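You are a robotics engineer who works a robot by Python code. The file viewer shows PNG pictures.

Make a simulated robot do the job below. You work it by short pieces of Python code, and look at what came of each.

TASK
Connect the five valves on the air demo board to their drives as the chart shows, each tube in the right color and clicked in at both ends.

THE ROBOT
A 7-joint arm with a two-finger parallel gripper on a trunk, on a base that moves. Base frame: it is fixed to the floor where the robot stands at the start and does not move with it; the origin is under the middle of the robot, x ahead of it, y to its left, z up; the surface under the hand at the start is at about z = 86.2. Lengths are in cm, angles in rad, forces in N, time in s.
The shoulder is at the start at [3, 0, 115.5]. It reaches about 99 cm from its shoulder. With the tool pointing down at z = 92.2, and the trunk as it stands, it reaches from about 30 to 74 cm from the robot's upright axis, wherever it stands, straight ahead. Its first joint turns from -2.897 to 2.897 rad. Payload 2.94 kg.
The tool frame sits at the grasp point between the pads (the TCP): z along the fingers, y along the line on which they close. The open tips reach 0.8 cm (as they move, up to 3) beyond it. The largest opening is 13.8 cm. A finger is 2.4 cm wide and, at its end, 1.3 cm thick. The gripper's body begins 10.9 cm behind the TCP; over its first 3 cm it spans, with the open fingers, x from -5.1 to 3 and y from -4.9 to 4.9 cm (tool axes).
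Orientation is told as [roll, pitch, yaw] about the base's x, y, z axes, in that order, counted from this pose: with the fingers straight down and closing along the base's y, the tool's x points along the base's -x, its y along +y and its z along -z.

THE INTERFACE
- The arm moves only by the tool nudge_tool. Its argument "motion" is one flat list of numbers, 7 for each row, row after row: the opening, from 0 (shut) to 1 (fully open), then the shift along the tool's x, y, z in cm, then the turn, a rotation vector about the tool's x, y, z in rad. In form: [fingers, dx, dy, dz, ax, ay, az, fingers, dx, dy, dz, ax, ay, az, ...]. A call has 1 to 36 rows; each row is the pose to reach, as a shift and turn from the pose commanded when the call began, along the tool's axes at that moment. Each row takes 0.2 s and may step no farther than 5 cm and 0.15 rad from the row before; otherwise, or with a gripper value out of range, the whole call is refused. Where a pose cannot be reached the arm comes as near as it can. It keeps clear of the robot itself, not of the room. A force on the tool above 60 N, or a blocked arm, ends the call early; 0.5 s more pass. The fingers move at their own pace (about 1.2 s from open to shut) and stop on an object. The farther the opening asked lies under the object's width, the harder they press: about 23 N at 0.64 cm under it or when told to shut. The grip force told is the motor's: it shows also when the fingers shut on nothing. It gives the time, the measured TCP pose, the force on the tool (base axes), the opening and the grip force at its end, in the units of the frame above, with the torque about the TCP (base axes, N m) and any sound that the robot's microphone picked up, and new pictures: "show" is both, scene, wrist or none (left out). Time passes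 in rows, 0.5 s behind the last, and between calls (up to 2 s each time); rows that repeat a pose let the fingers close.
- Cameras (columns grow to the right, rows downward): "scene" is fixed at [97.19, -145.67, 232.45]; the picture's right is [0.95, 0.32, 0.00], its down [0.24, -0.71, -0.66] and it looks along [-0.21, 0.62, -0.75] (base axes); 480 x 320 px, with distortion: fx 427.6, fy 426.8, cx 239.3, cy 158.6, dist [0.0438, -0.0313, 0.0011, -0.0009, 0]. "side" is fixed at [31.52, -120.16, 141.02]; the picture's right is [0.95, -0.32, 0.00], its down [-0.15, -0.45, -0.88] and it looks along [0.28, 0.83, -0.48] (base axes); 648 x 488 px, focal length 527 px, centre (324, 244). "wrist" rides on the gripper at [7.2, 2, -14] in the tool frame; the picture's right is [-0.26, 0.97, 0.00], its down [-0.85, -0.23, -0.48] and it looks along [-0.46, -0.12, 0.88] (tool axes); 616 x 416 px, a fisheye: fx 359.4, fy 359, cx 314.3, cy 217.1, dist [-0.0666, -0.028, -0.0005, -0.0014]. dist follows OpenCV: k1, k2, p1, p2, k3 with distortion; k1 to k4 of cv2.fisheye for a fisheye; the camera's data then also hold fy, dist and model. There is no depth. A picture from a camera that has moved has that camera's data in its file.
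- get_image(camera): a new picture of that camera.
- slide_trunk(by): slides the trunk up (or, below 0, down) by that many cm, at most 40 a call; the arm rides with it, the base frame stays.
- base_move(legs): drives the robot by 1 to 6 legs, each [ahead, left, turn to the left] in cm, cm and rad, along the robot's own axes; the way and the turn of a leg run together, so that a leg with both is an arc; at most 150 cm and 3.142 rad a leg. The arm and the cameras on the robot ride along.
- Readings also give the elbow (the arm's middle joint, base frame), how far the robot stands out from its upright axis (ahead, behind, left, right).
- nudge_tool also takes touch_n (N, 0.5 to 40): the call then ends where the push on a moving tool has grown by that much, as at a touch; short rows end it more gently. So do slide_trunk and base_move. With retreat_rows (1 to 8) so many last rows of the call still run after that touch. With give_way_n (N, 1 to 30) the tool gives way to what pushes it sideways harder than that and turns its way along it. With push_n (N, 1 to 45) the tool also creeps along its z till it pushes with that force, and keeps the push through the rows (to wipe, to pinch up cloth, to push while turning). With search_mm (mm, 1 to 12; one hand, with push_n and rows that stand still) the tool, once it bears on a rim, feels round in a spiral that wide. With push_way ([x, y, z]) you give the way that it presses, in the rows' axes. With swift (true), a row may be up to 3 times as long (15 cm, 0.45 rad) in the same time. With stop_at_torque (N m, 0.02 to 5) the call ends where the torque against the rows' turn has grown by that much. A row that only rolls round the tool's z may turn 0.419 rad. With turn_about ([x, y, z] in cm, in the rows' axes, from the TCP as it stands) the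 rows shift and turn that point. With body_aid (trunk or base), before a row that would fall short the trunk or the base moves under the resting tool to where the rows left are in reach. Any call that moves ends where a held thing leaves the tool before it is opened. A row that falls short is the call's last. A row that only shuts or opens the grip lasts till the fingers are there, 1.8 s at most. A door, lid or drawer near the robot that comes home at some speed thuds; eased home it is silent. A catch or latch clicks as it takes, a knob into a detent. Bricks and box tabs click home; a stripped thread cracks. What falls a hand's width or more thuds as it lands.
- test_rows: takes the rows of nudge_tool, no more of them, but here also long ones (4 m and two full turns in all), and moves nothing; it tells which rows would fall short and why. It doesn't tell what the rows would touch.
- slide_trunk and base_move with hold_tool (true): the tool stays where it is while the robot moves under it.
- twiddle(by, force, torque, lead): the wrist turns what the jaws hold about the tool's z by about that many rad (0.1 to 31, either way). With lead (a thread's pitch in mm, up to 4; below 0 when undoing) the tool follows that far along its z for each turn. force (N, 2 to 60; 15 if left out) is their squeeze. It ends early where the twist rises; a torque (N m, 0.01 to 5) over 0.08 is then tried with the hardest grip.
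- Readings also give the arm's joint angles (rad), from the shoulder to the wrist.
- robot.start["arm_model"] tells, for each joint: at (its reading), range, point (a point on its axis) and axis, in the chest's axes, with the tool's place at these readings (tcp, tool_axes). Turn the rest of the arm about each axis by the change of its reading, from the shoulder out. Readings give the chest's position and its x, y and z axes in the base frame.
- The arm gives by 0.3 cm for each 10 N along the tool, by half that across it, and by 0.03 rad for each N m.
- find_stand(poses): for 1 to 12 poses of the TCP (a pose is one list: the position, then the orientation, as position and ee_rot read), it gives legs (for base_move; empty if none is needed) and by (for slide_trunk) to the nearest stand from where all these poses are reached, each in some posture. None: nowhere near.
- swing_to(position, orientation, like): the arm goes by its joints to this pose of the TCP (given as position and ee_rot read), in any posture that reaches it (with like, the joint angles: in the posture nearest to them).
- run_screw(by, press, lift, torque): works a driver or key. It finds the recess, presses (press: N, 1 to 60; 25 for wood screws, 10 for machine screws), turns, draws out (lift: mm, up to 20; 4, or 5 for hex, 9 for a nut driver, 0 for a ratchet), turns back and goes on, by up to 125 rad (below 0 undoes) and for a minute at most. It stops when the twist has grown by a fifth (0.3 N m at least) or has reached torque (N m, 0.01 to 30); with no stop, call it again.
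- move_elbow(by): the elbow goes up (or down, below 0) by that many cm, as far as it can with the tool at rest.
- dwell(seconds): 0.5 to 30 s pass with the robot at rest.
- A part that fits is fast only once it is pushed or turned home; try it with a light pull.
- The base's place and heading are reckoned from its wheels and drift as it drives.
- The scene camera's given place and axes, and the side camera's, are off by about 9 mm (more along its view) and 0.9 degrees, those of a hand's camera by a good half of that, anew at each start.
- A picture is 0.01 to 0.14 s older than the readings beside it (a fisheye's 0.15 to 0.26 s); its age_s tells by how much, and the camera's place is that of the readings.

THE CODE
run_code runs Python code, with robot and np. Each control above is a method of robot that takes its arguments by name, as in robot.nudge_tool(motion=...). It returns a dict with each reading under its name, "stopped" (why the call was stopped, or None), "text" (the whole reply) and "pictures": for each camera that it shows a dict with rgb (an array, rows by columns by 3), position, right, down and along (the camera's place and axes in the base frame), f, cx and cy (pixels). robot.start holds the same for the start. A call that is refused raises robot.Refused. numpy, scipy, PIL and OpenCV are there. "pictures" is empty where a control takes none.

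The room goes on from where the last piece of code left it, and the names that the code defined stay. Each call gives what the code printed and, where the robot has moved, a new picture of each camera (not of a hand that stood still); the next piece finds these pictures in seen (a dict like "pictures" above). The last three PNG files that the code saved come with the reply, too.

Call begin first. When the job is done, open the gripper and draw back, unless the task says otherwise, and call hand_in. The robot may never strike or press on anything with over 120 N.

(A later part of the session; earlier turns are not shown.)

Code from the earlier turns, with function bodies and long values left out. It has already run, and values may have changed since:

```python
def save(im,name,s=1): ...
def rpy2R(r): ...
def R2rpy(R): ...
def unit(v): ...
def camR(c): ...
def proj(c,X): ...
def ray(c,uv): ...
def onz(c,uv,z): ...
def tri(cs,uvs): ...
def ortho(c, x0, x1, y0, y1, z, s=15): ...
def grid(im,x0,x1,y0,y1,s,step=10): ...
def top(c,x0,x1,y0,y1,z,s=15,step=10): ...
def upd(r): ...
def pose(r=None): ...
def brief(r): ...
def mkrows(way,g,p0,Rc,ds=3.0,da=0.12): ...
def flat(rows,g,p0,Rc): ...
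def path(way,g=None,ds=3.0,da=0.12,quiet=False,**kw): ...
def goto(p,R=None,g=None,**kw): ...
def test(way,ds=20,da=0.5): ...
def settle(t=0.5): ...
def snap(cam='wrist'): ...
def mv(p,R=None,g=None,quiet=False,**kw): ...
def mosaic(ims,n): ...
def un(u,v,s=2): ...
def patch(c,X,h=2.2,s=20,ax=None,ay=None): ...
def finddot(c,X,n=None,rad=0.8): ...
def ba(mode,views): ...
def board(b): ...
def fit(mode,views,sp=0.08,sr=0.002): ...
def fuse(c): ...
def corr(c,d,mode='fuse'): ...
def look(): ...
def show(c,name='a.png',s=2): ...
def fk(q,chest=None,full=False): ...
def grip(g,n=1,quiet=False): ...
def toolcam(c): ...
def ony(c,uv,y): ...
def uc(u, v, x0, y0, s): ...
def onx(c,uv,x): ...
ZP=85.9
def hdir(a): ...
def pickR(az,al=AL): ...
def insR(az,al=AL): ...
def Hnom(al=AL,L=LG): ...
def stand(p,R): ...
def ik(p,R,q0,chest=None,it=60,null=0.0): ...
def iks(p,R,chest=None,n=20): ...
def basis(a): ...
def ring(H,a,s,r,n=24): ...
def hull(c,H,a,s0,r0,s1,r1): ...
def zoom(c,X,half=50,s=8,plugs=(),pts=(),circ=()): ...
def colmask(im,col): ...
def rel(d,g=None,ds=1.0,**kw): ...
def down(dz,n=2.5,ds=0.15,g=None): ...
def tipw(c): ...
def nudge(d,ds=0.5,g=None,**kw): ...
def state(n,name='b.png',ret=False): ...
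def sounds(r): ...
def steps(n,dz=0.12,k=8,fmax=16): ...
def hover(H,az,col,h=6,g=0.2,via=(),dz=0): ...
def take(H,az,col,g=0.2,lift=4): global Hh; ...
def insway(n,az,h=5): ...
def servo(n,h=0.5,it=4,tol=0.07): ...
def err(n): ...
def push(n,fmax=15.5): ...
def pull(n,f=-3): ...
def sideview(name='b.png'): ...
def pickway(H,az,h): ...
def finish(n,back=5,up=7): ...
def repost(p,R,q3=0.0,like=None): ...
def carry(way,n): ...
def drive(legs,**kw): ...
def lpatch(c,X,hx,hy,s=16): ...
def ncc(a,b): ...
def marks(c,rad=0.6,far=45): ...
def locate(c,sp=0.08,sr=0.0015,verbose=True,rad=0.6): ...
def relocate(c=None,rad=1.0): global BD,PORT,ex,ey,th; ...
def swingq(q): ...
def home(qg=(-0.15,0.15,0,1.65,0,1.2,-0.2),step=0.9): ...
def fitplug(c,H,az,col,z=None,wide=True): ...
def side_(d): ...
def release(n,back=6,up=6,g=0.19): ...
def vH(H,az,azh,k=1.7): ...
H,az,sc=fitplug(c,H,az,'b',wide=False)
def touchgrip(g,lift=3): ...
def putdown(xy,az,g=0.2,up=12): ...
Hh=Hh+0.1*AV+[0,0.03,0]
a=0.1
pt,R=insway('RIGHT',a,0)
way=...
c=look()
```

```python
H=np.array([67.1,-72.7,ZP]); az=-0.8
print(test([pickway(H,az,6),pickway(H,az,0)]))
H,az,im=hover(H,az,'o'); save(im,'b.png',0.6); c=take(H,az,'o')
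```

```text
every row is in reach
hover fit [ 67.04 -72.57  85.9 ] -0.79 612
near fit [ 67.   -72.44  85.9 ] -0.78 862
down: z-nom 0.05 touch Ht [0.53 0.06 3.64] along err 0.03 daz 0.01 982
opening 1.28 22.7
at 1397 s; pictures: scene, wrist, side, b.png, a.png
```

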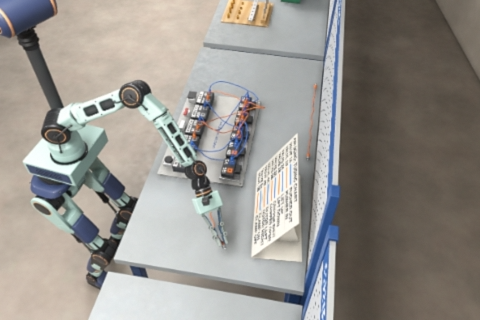

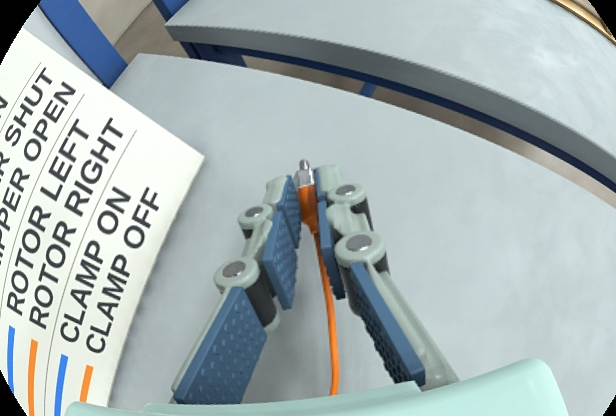

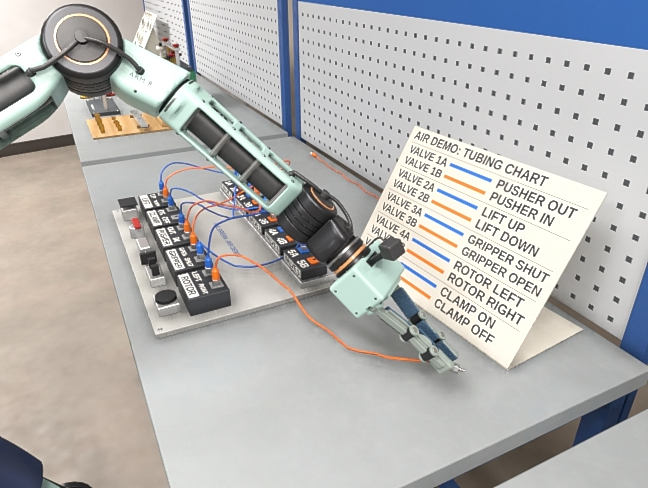

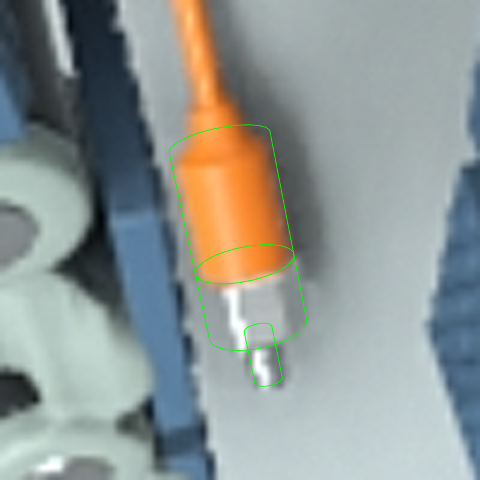

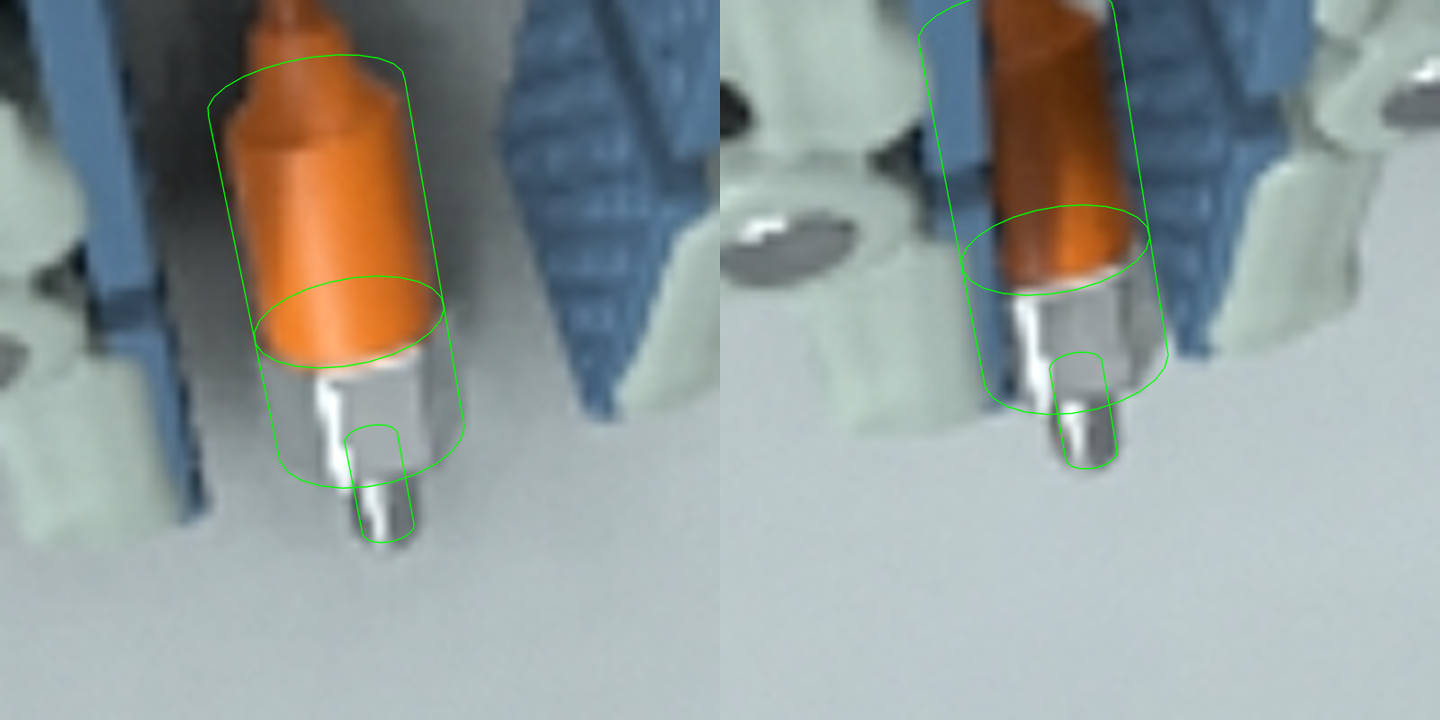

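```python
Hh=Hh+[0,0.02,0]; a=0.35
way=[(np.array([60,-66,100.]),pickR(-0.8,0.5)),(np.array([53,-58,111.]),rpy2R([0,0,1.9])),(np.array([50,-50,116.]),rpy2R([0,0,1.0])),(np.array([49,-38,118.]),rpy2R([0,-0.2,a]))]
print(test(way)); r=path(way,ds=2,da=0.1,touch_n=5); settle()
if not r['stopped']:
    drive([[3,18,0]],hold_tool=True); c=relocate(rad=1.5)
    pt,R=insway('4B',a,0); way=[(pt+[-1,0,17],R),(pt+[0,0,4],R)]
    print(test(way+[(pt+[0,0,-1],R)])); sideview()
```

```text
every row is in reach
t 1416.3 p [48.99, -38.17, 118.17] rot [0.001, -0.203, 0.353] F [0.5, 0.9, -0.4] T [0.0, 0.0, 0.01] open 1.28 ff 23.5 q [-0.31  0.41 -0.01  1.31  0.02  1.22 -0.06] stop None
    ["joints allow a turn about the tool's z of: [3.316, -3.142]"]
t 1421.6 p [48.91, -38.22, 118.14] rot [-0.001, -0.203, 0.354] F [-0.6, -0.2, 0.8] T [0.0, 0.01, 0.0] open 1.28 ff 23.1 q [-0.02  0.26 -0.08  1.52  0.11  1.18 -0.45] stop None
    ['mean force: [-0.09, 0.08, 0.09]']
[-6.52, -37.59, 0.002] [58.4, 28.3, 28.3, 28.3]
relocate 7 shift [0.021, -0.092, -0.002, 0.002] res 0.1 board [53.888, -13.292, 90.234, 0.129]
every row is in reach
at 1422 s; pictures: scene, wrist, side, b.png
```

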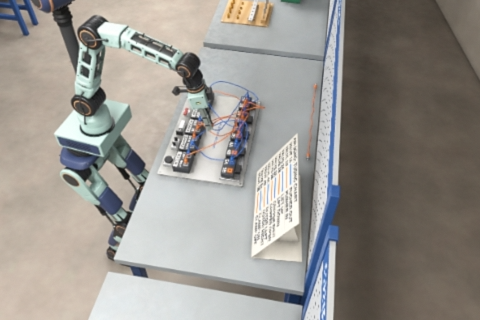

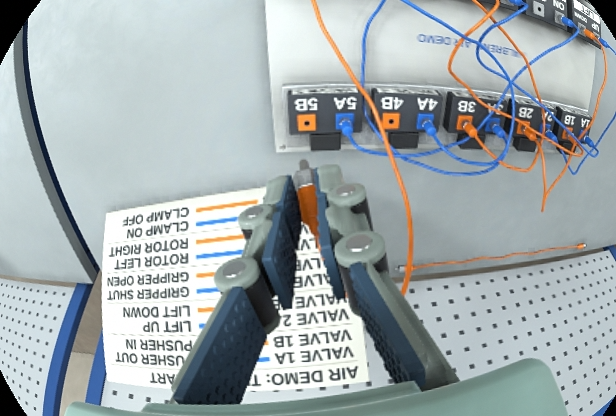

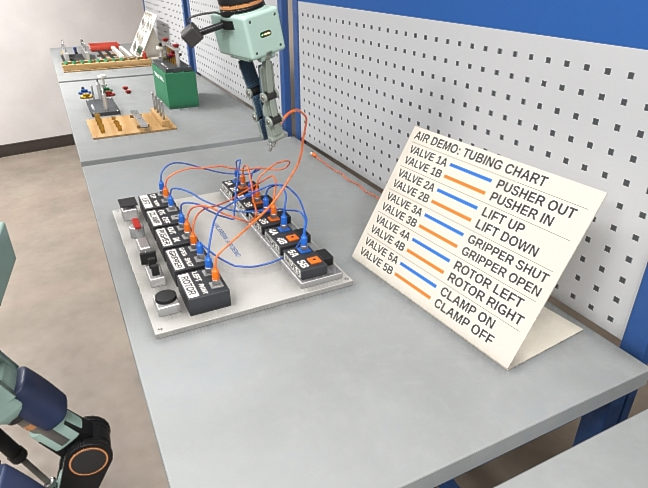

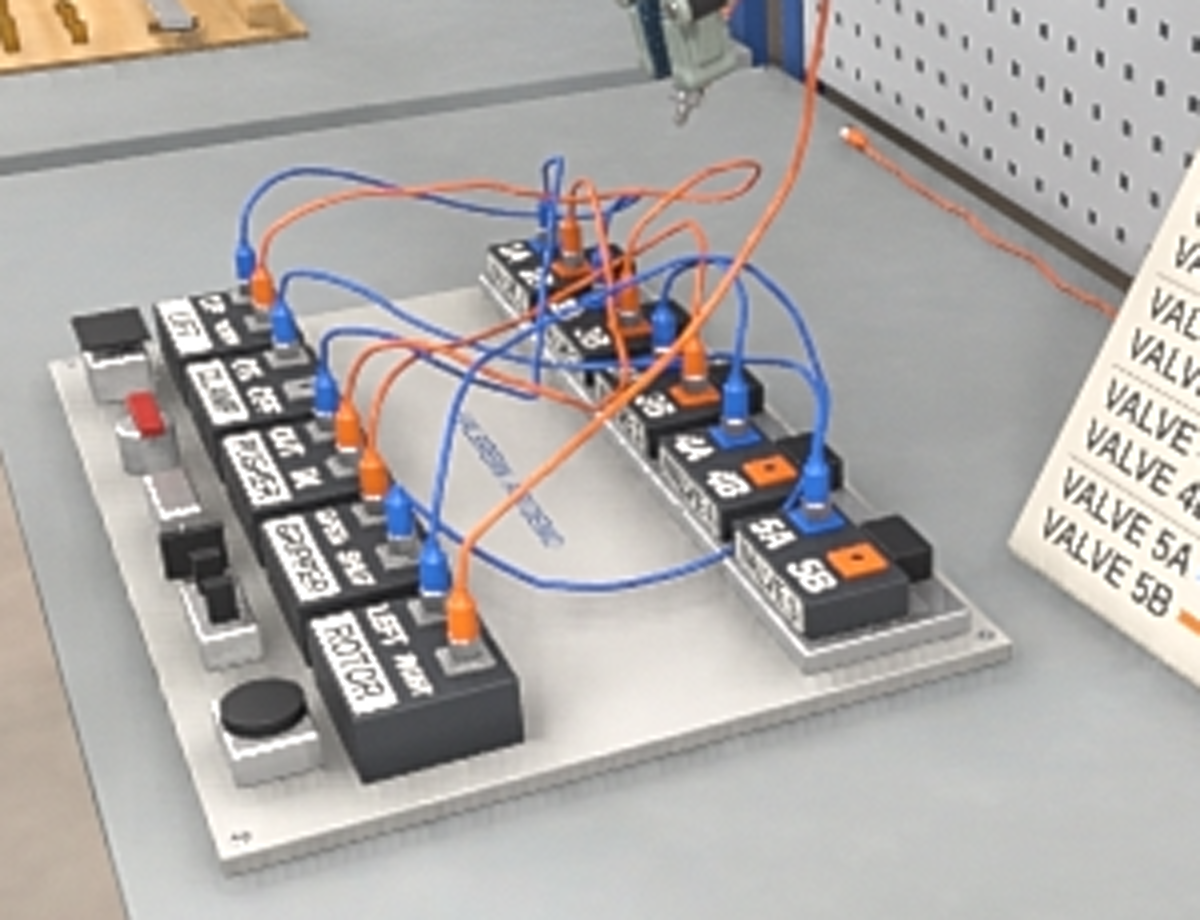

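```python
r=path([(pt+[-1,-1,19],R),(pt+[0,0,12],R)],ds=2,da=0.1,touch_n=4); settle(); sideview()
```

```text
t 1429.9 p [53.69, -26.99, 105.5] rot [0.007, -0.698, 0.345] F [-0.5, 0.5, 0.8] T [-0.05, 0.0, 0.03] open 1.28 ff 22.8 q [ 0.09  0.3   0.24  2.05  0.64  0.15 -0.84] stop None
    ["joints allow a turn about the tool's z of: [4.363, -3.84]"]
at 1430 s; pictures: scene, wrist, side, b.png
```

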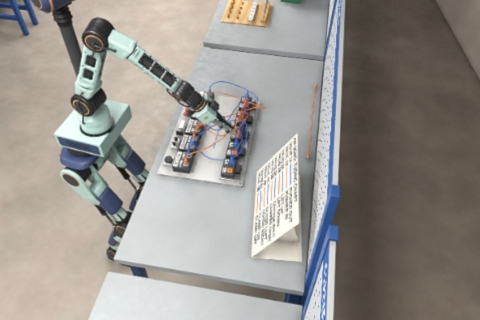

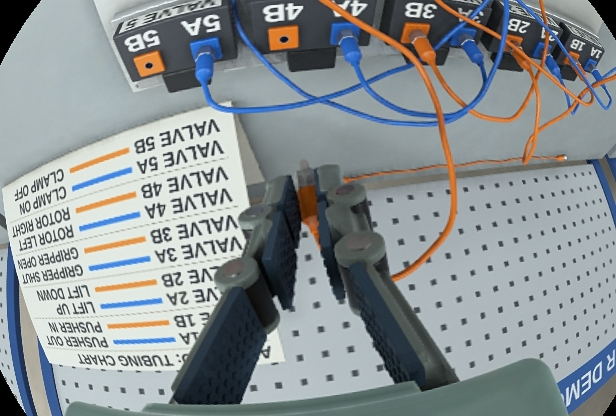

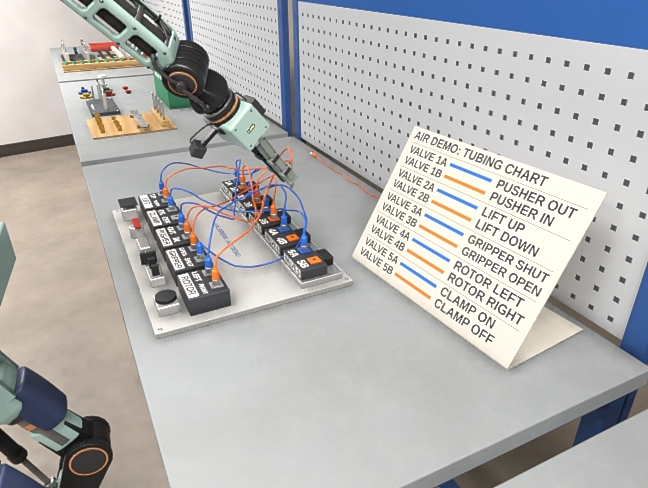

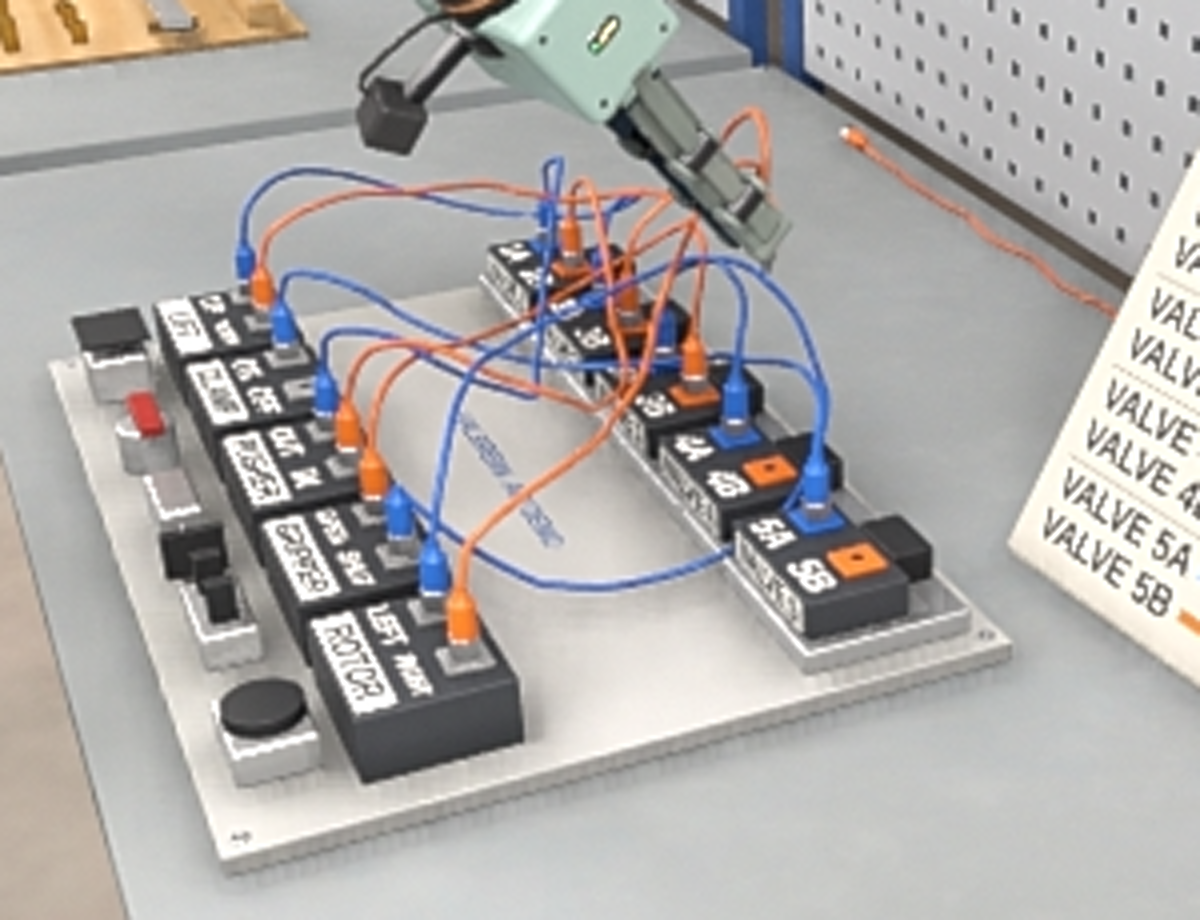

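```python
a=0.68; pt,R=insway('4B',a,0); way=[(pt+[0,0,10],R),(pt+[0,0,4],R)]
print(test(way+[(pt+[0,0,-1],R)])); carry(way,'4B')
```

```text
every row is in reach
t 1434.0 p [53.93, -27.62, 97.61] rot [-0.005, -0.696, 0.684] F [-0.4, 0.3, -0.9] T [0.01, 0.01, 0.03] open 1.28 ff 23.0 q [ 0.58  0.61  0.69  2.    0.66  0.13 -1.4 ] stop None
    ["joints allow a turn about the tool's z of: [4.887, -3.316]"]
locate ['t2B', 't3B', 't4A', '4B', 't4B', 't5A', '5B', 't5B'] res [0.1 0.1 0.1 0.1 0.  0.2 0.1 0.1] shift [ 0.   -0.01 -0.02]
err [-0.02  0.18 -2.8 ]
err [ 0.13 -0.23  0.13]
err [ 0.05 -0.03  0.03]
tilt [ 0. -0. -1.]
tip-port (ahead,left,up) [-0.05  0.04  0.47]
at 1438 s; pictures: scene, wrist, side, a.png, b.png
```

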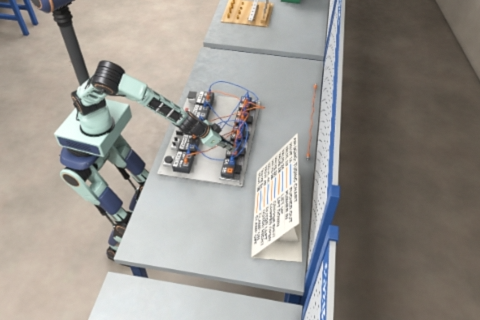

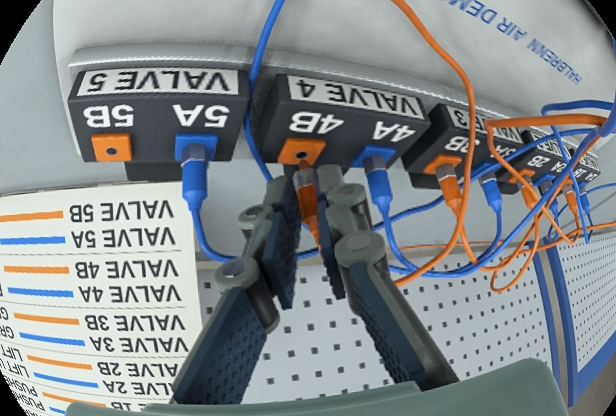

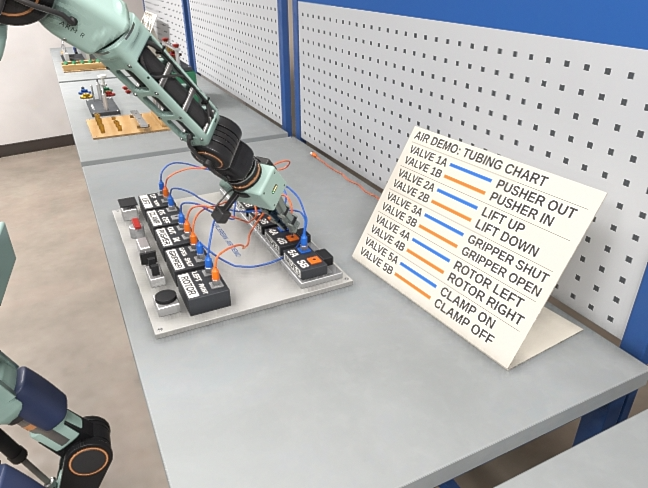

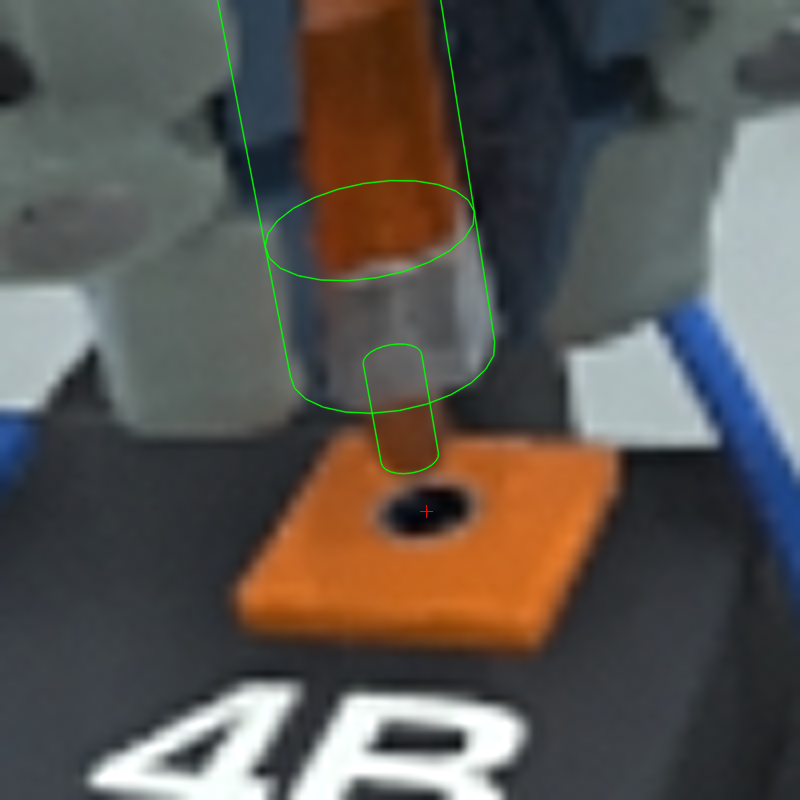

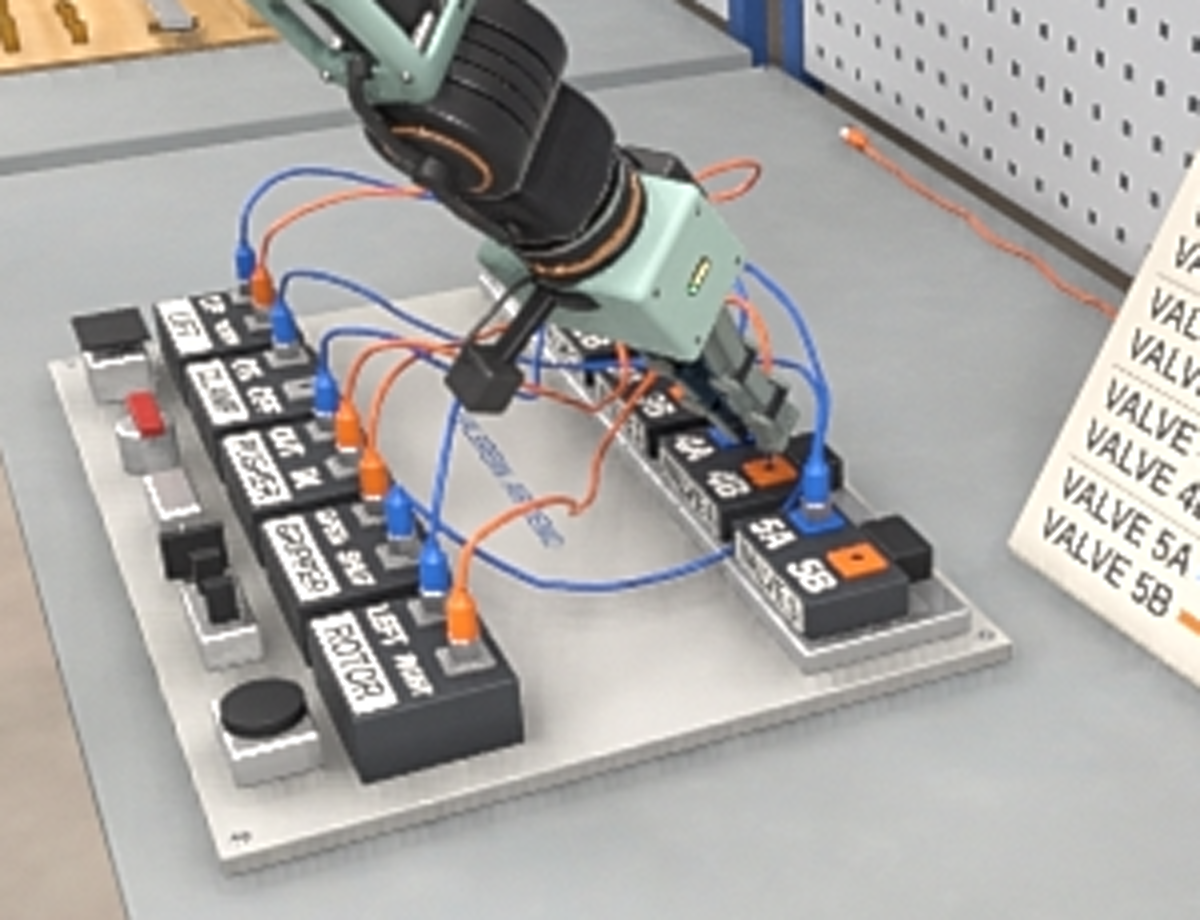

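```python
side_(-0.03); finish('4B',back=4,up=14); sideview()
```

```text
touch [-0.04  0.02 -0.16] [-0.52, 0.01, -0.06] []
[-0.03  0.02 -0.17] F [0.17 1.44 2.14] 1.28 []
[-0.03  0.02 -0.21] F [-0.12  0.93  4.97] 1.28 []
[-0.03  0.01 -0.28] F [0.26 1.67 7.03] 1.28 []
[-0.02  0.   -0.34] F [0.06 1.71 8.64] 1.28 []
[-0.03 -0.04 -0.42] F [ 0.06  2.02 11.08] 1.28 []
[-0.03 -0.04 -0.71] F [0.44 1.26 8.71] 1.28 ['heard: snap']
[-0.03 -0.04 -0.83] F [-1.51  2.29  9.58] 1.28 []
[-0.03 -0.04 -0.83] F [-0.45  1.15 10.34] 1.28 []
[-0.03 -0.03 -0.83] F [-1.91  0.83 13.84] 1.28 []
tip-port (ahead,left,up) [-0.   -0.04 -0.83]
pull 4 [-0.05 -0.03 -0.83] F [-1.52  0.62 -8.13] 1.28 []
t 1463.8 p [52.05, -29.16, 110.65] rot [-0.002, -0.691, 0.686] F [-0.3, -0.2, -0.3] T [0.02, -0.02, 0.02] open 2.63 ff 0.1 q [ 0.62  0.28  0.66  1.96  0.58  0.48 -1.16] stop None
    ["joints allow a turn about the tool's z of: [4.363, -3.316]"]
4B DONE
at 1464 s; pictures: scene, wrist, side, a.png, b.png
```

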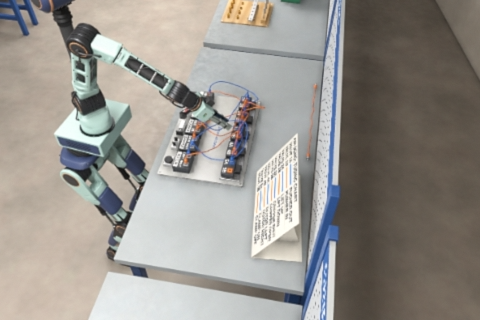

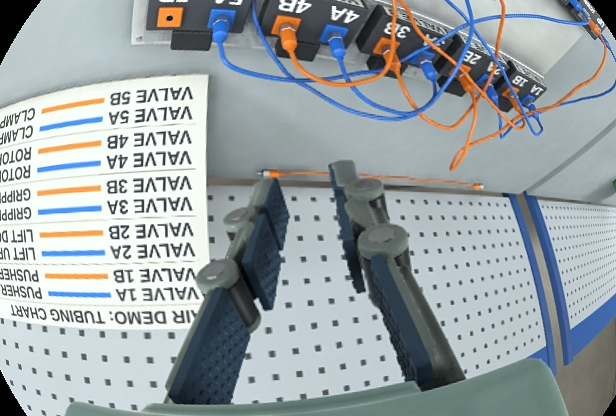

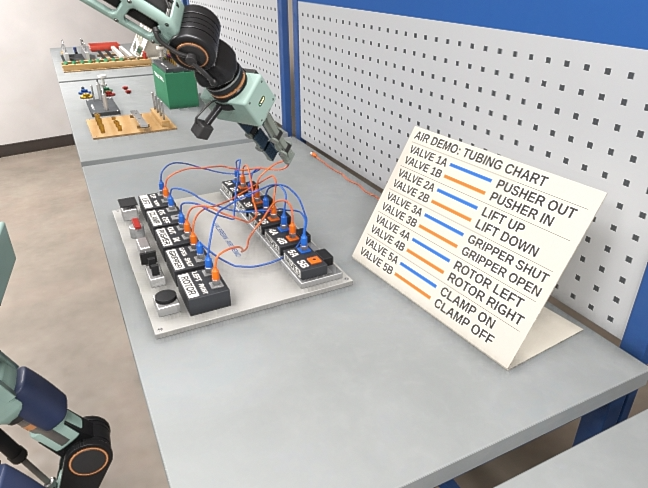

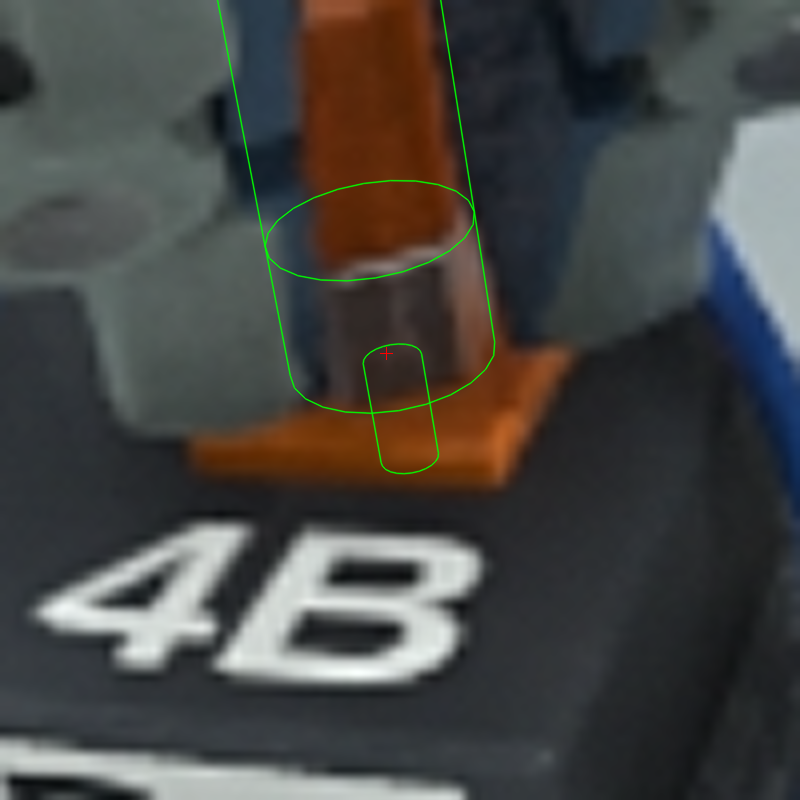

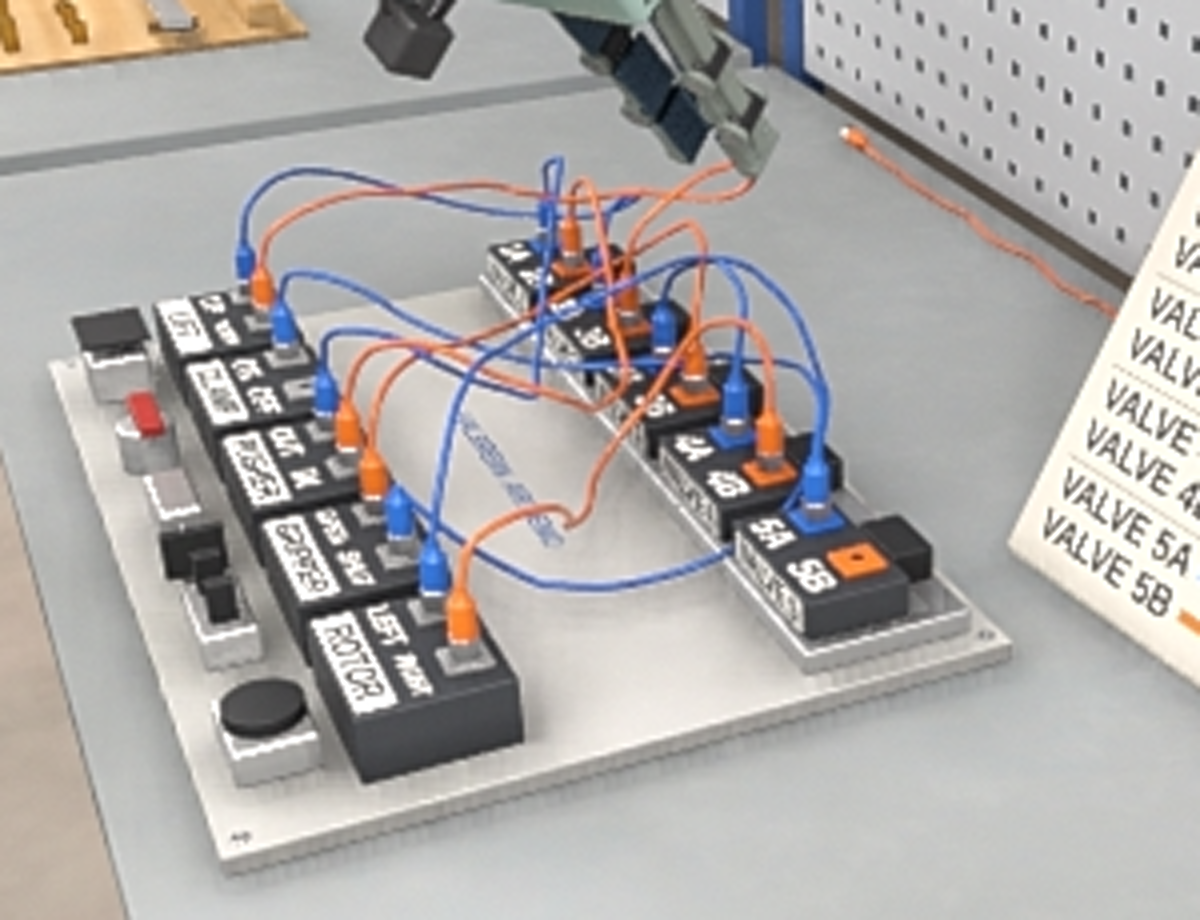

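```python
path([(np.array([48,-32,120.]),rpy2R([0,-0.4,0.4])),(np.array([44,-34,124.]),rpy2R([0,0,0]))],g=0.2); settle()
home(); drive([[0,37,0]]); drive([[7.5,0,0]]); c=relocate(rad=1.5)
H=np.array([80.3,38.4,ZP]); az=1.72
via=[(np.array([54,26,114.]),rpy2R([0,0,-0.6])),(np.array([58,28,108.]),rpy2R([0,0,-1.3])),(np.array([64,30,104.]),rpy2R([0,0.2,-1.9]))]
print(test(via))
for azh in [1.3,1.25,1.2,1.15,1.1]:
    print(azh,test(via+[pickway(vH(H,az,azh),azh,5),pickway(vH(H,az,azh),azh,-0.3)])[:150])
```

```text
t 1466.1 p [43.73, -33.86, 123.96] rot [0.004, -0.004, -0.004] F [0.0, -0.3, 0.5] T [-0.02, 0.0, -0.01] open 2.76 ff 0.0 q [ 0.25  0.27  0.43  1.35 -0.11  1.54  0.18] stop None
    ["joints allow a turn about the tool's z of: [2.967, -3.84]"]
path box [ 43.5  -34.06 118.29] [ 43.92 -30.87 123.88]
t 1468.4 p [43.48, -30.89, 118.44] rot [-0.032, -0.138, 0.353] F [-0.5, 0.5, 0.2] T [0.0, 0.0, 0.03] open 2.76 ff 0.0 q [-0.12  0.15  0.04  1.65 -0.01  1.2  -0.19] stop None
    ['mean force: [-0.33, 0.17, -0.23]']
t 1472.8 p [43.05, 7.17, 118.15] rot [-0.033, -0.139, 0.358] F [0.3, -0.1, -1.2] T [0.02, -0.02, 0.0] open 2.76 ff 0.0 q [-0.12  0.15  0.04  1.65 -0.01  1.2  -0.19] stop None
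    ['mean force: [-0.19, 0.29, 0.01]']
[-6.49, -0.11, 0.004] [53.6, 28.3, 28.3, 28.3]
t 1474.6 p [50.46, 7.2, 118.26] rot [-0.033, -0.139, 0.358] F [0.0, -0.4, 0.5] T [0.01, 0.02, 0.02] open 2.76 ff 0.0 q [-0.12  0.15  0.04  1.65 -0.01  1.2  -0.19] stop None
    ['mean force: [0.14, -0.33, 0.3]']
[0.67, -0.52, 0.011] [53.6, 28.3, 28.3, 28.3]
relocate 5 shift [0.02, 0.025, -0.003, 0.019] res 0.1 board [53.908, -13.267, 90.234, 0.127]
every row is in reach
1.3 would fall short: row 8, 9 (row 8: the arm is stretched; short by 2.5 cm and 0.07 rad; no clear posture reaches the last pose from here; it does with 
1.25 would fall short: row 8, 9 (row 8: the arm is stretched; short by 1.1 cm and 0.035 rad; no clear posture reaches the last pose from here; it does with
1.2 would fall short: row 9 (row 9: the arm is stretched; short by 0.8 cm and 0.0 rad; another posture of the arm reaches the last pose; with body_aid the
1.15 every row is in reach
1.1 every row is in reach
at 1475 s; pictures: scene, wrist, side
```

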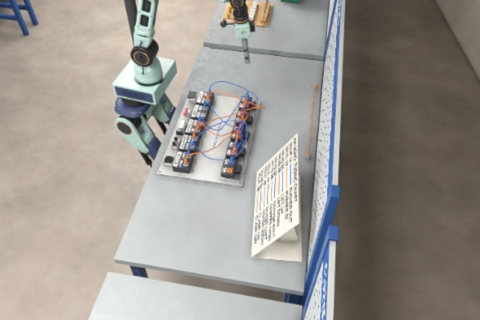

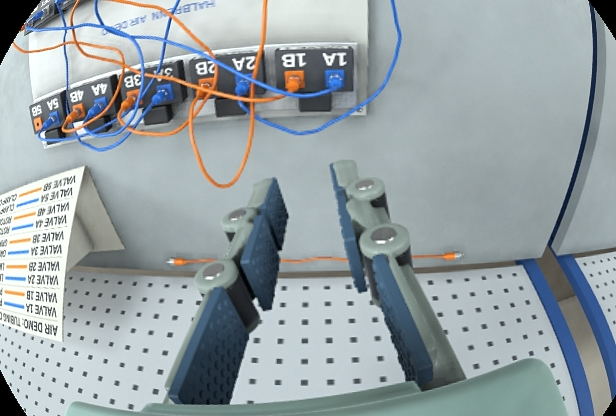

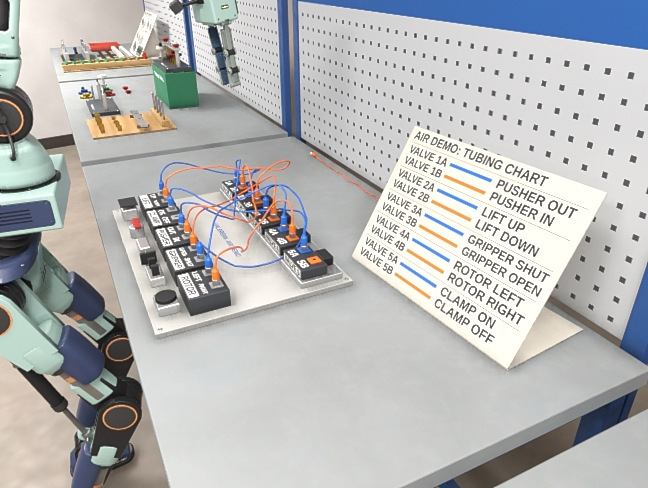

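```python
azh=1.14
path(via,g=0.23); p,R=pickway(vH(H,az,azh),azh,5)
r=path([(p+[-3,-1,1],R)],ds=2,touch_n=4); settle(); c=look()
H,az,sc=fitplug(c,H,az,'o'); print(H,az,sc)
save(top(c,72,92,26,48,ZP,35,2),'b.png')
r=mv(*pickway(vH(H,az,azh),azh,1.6),g=0.23,ds=0.7,touch_n=3); c=look()
H,az,sc=fitplug(c,H,az,'o',wide=False); print(H,az,sc)
save(zoom(c,H-0.7*hdir(az),plugs=[(H,hdir(az))]),'a.png')
```

```text
t 1479.3 p [64.02, 29.92, 104.07] rot [-0.006, 0.202, -1.901] F [-0.3, -0.4, 0.2] T [0.04, -0.02, -0.01] open 3.13 ff 0.0 q [-0.47  0.85 -0.18  0.98  0.31  1.21  2.18] stop None
    ["joints allow a turn about the tool's z of: [0.873, -5.585]"]
t 1486.6 p [76.94, 34.72, 93.95] rot [0.009, 0.868, -1.991] F [0.8, -1.3, 0.4] T [0.02, -0.01, -0.05] open 3.13 ff 0.0 q [-0.12  1.18  0.26  0.92  0.78  0.67  1.63] stop None
    ["joints allow a turn about the tool's z of: [1.396, -5.411]"]
Traceback (most recent call last):
  File "code128", line 4, in <module>
    H,az,sc=fitplug(c,H,az,'o'); print(H,az,sc)
            ~~~~~~~^^^^^^^^^^^^
  File "code71", line 5, in fitplug
    if sc<20 or np.linalg.norm(H2-H)>(3.5 if wide else 1.2) or abs(az2-az)>0.8: raise RuntimeError('bad fit %s %s %s'%(H2,az2,sc))
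                                                                                ^^^^^^^^^^^^^^^^^^^^^^^^^^^^^^^^^^^^^^^^^^^^^^^^^^
RuntimeError: bad fit [81.48 41.88 85.9 ] 3.5999999999999908 0.0
at 1487 s; pictures: scene, wrist, side
```

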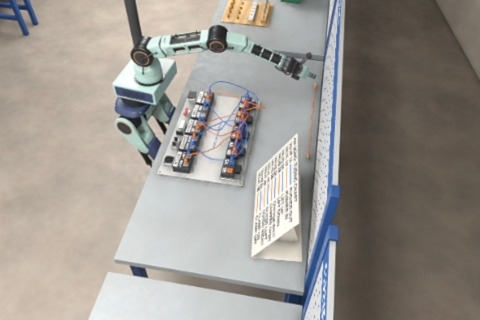

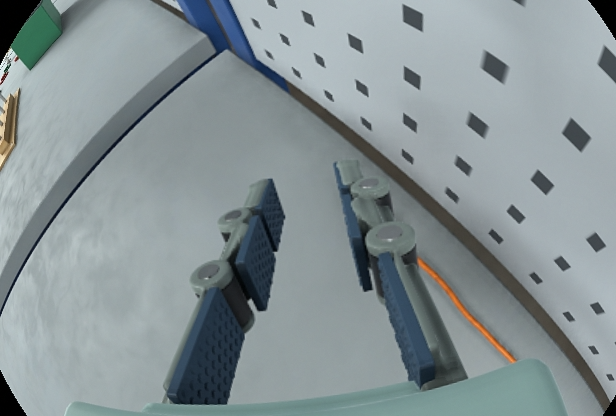

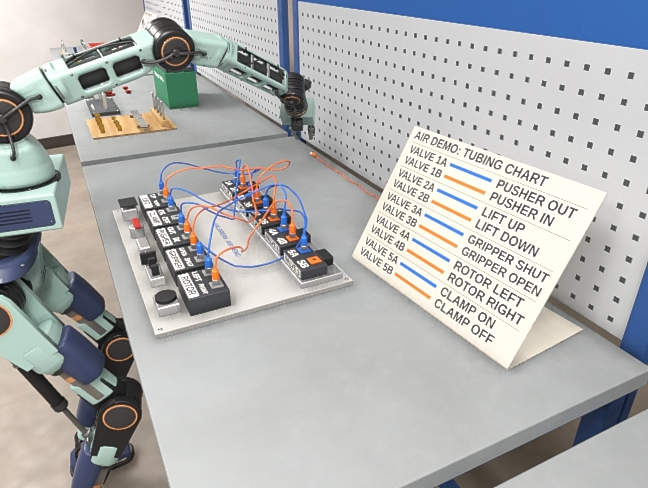

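```python
r=path([(p+[-0.7,-0.3,-0.5],R)],ds=0.6,touch_n=3); settle(); c=look()
save(top(c,72,92,26,48,ZP,35,2),'b.png')
H,az,sc=fitplug(c,H,az,'o'); print(H,az,sc)
save(zoom(c,H-0.7*hdir(az),plugs=[(H,hdir(az))]),'a.png',0.7)
```

```text
t 1488.6 p [79.13, 34.93, 92.08] rot [-0.004, 0.873, -2.009] F [0.5, -0.3, -0.8] T [0.02, 0.0, 0.0] open 3.13 ff 0.2 q [-0.15  1.31  0.22  0.7   0.75  0.74  1.7 ] stop None
    ["joints allow a turn about the tool's z of: [1.396, -5.236]"]
[80.86 38.25 85.9 ] 1.4471413523925354 49.44955149934279
at 1489 s; pictures: scene, wrist, side, b.png, a.png
```

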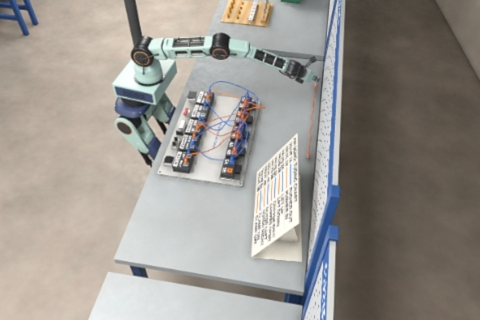

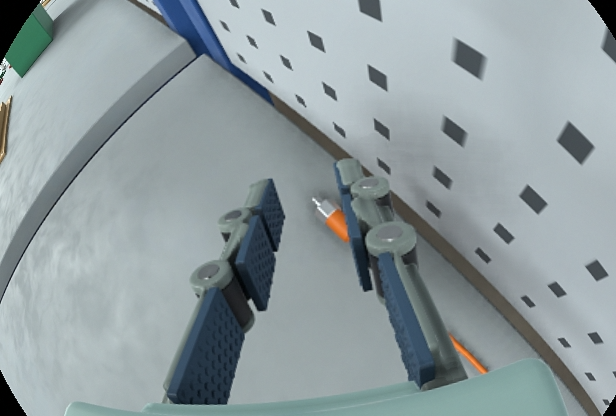

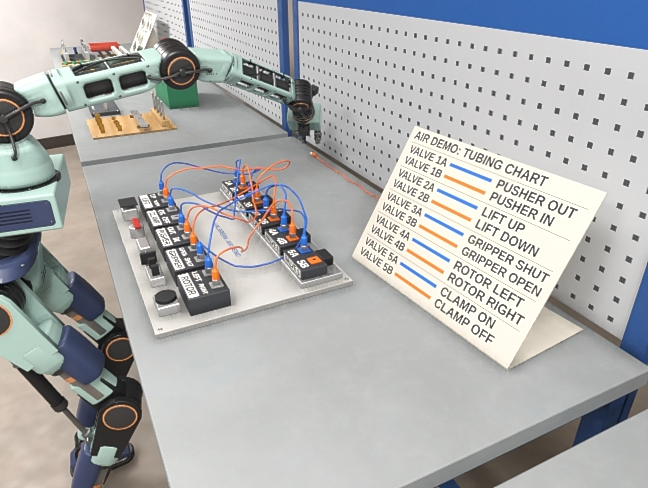

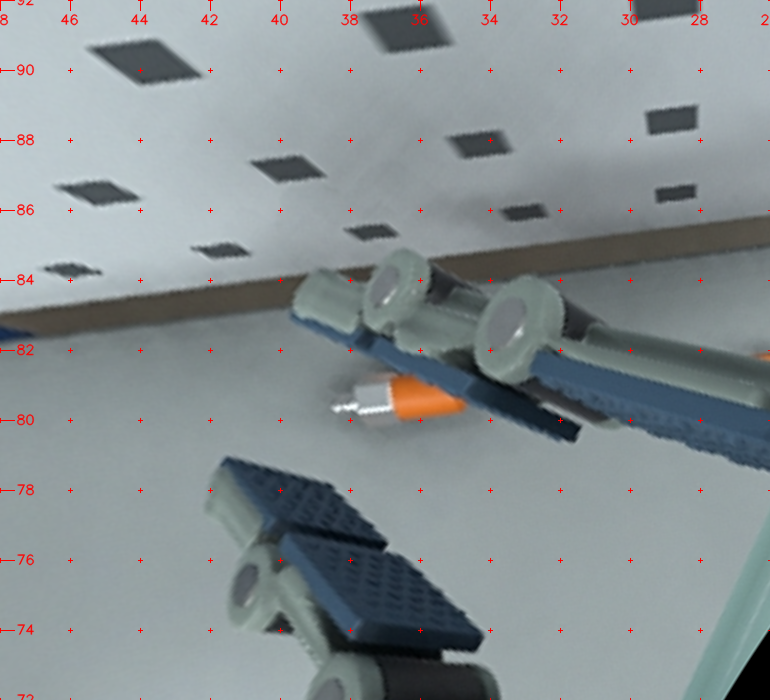

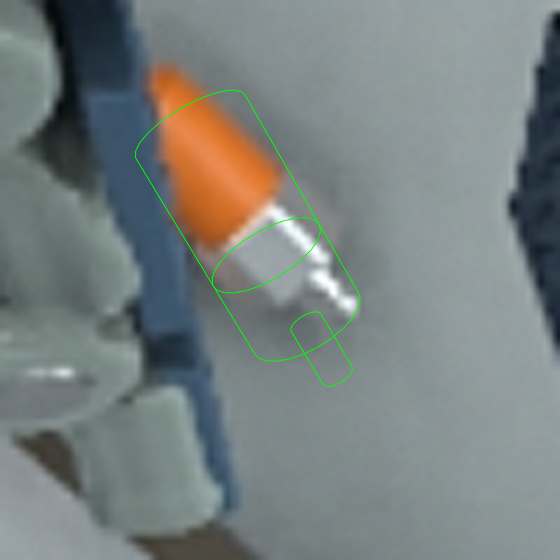

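```python
H=np.array([80.5,37.7,ZP]); az=1.72
p,R=pickway(vH(H,az,azh),azh,1.5)
r=mv(p+[-0.15,0,0],R,g=0.23,ds=0.5,touch_n=3); c=look()
try: H,az,sc=fitplug(c,H,az,'o',wide=False); print(H,az,sc)
except Exception as e: print(e)
save(zoom(c,H-0.7*hdir(az),plugs=[(H,hdir(az))]),'a.png',0.8)
```

```text
t 1491.2 p [80.16, 34.83, 89.21] rot [-0.003, 0.873, -1.999] F [1.1, -0.2, -1.0] T [-0.01, 0.02, -0.02] open 3.13 ff 0.0 q [-0.17  1.44  0.2   0.52  0.74  0.8   1.73] stop None
    ['mean force: [0.16, -0.32, 0.09]']
[80.56 37.54 85.9 ] 1.7010760252975248 832.6649391591695
at 1491 s; pictures: scene, wrist, side, a.png
```

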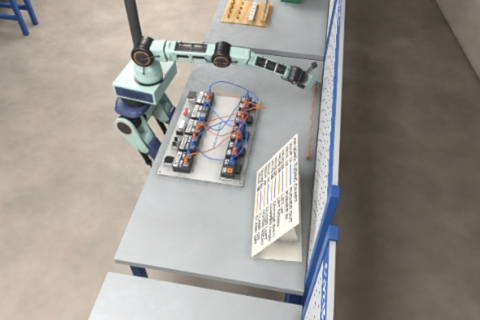

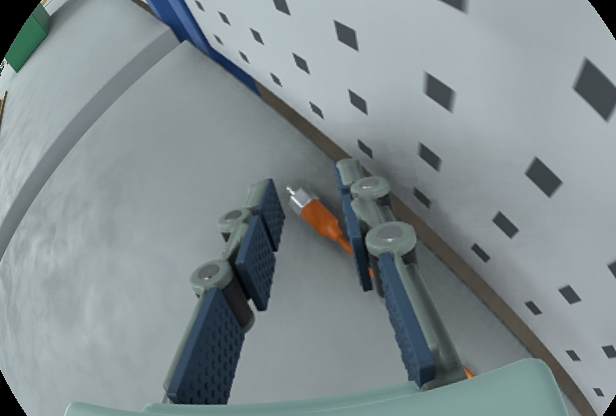

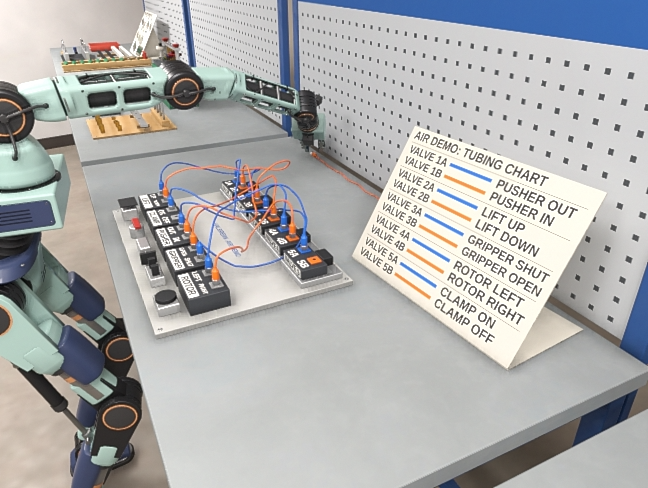

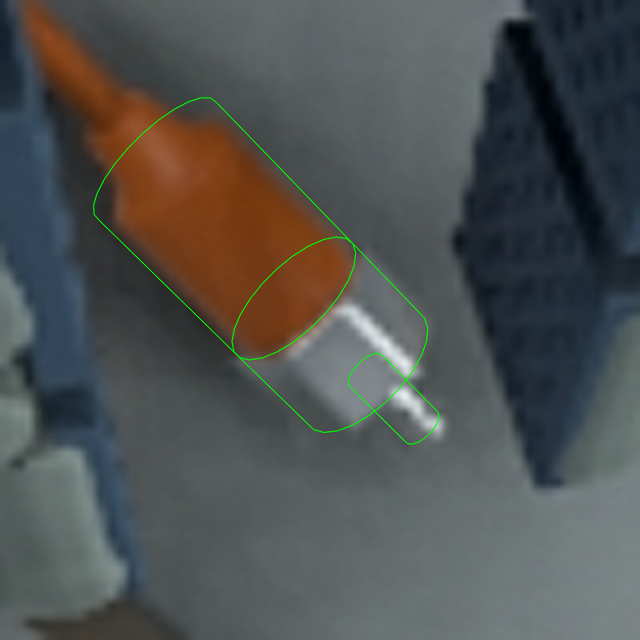

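```python
p,R=pickway(vH(H,az,azh)-0.12*hdir(azh),azh,0); d=p-c['tp']; print(d)
nudge([d[0]-0.05,d[1],0]); settle()
c=touchgrip(0.23)
```

```text
[-0.03 -0.33 -1.45]
touch [80.01 34.31 87.91]
opening 1.33 22.9
at 1498 s; pictures: scene, wrist, side, a.png
```

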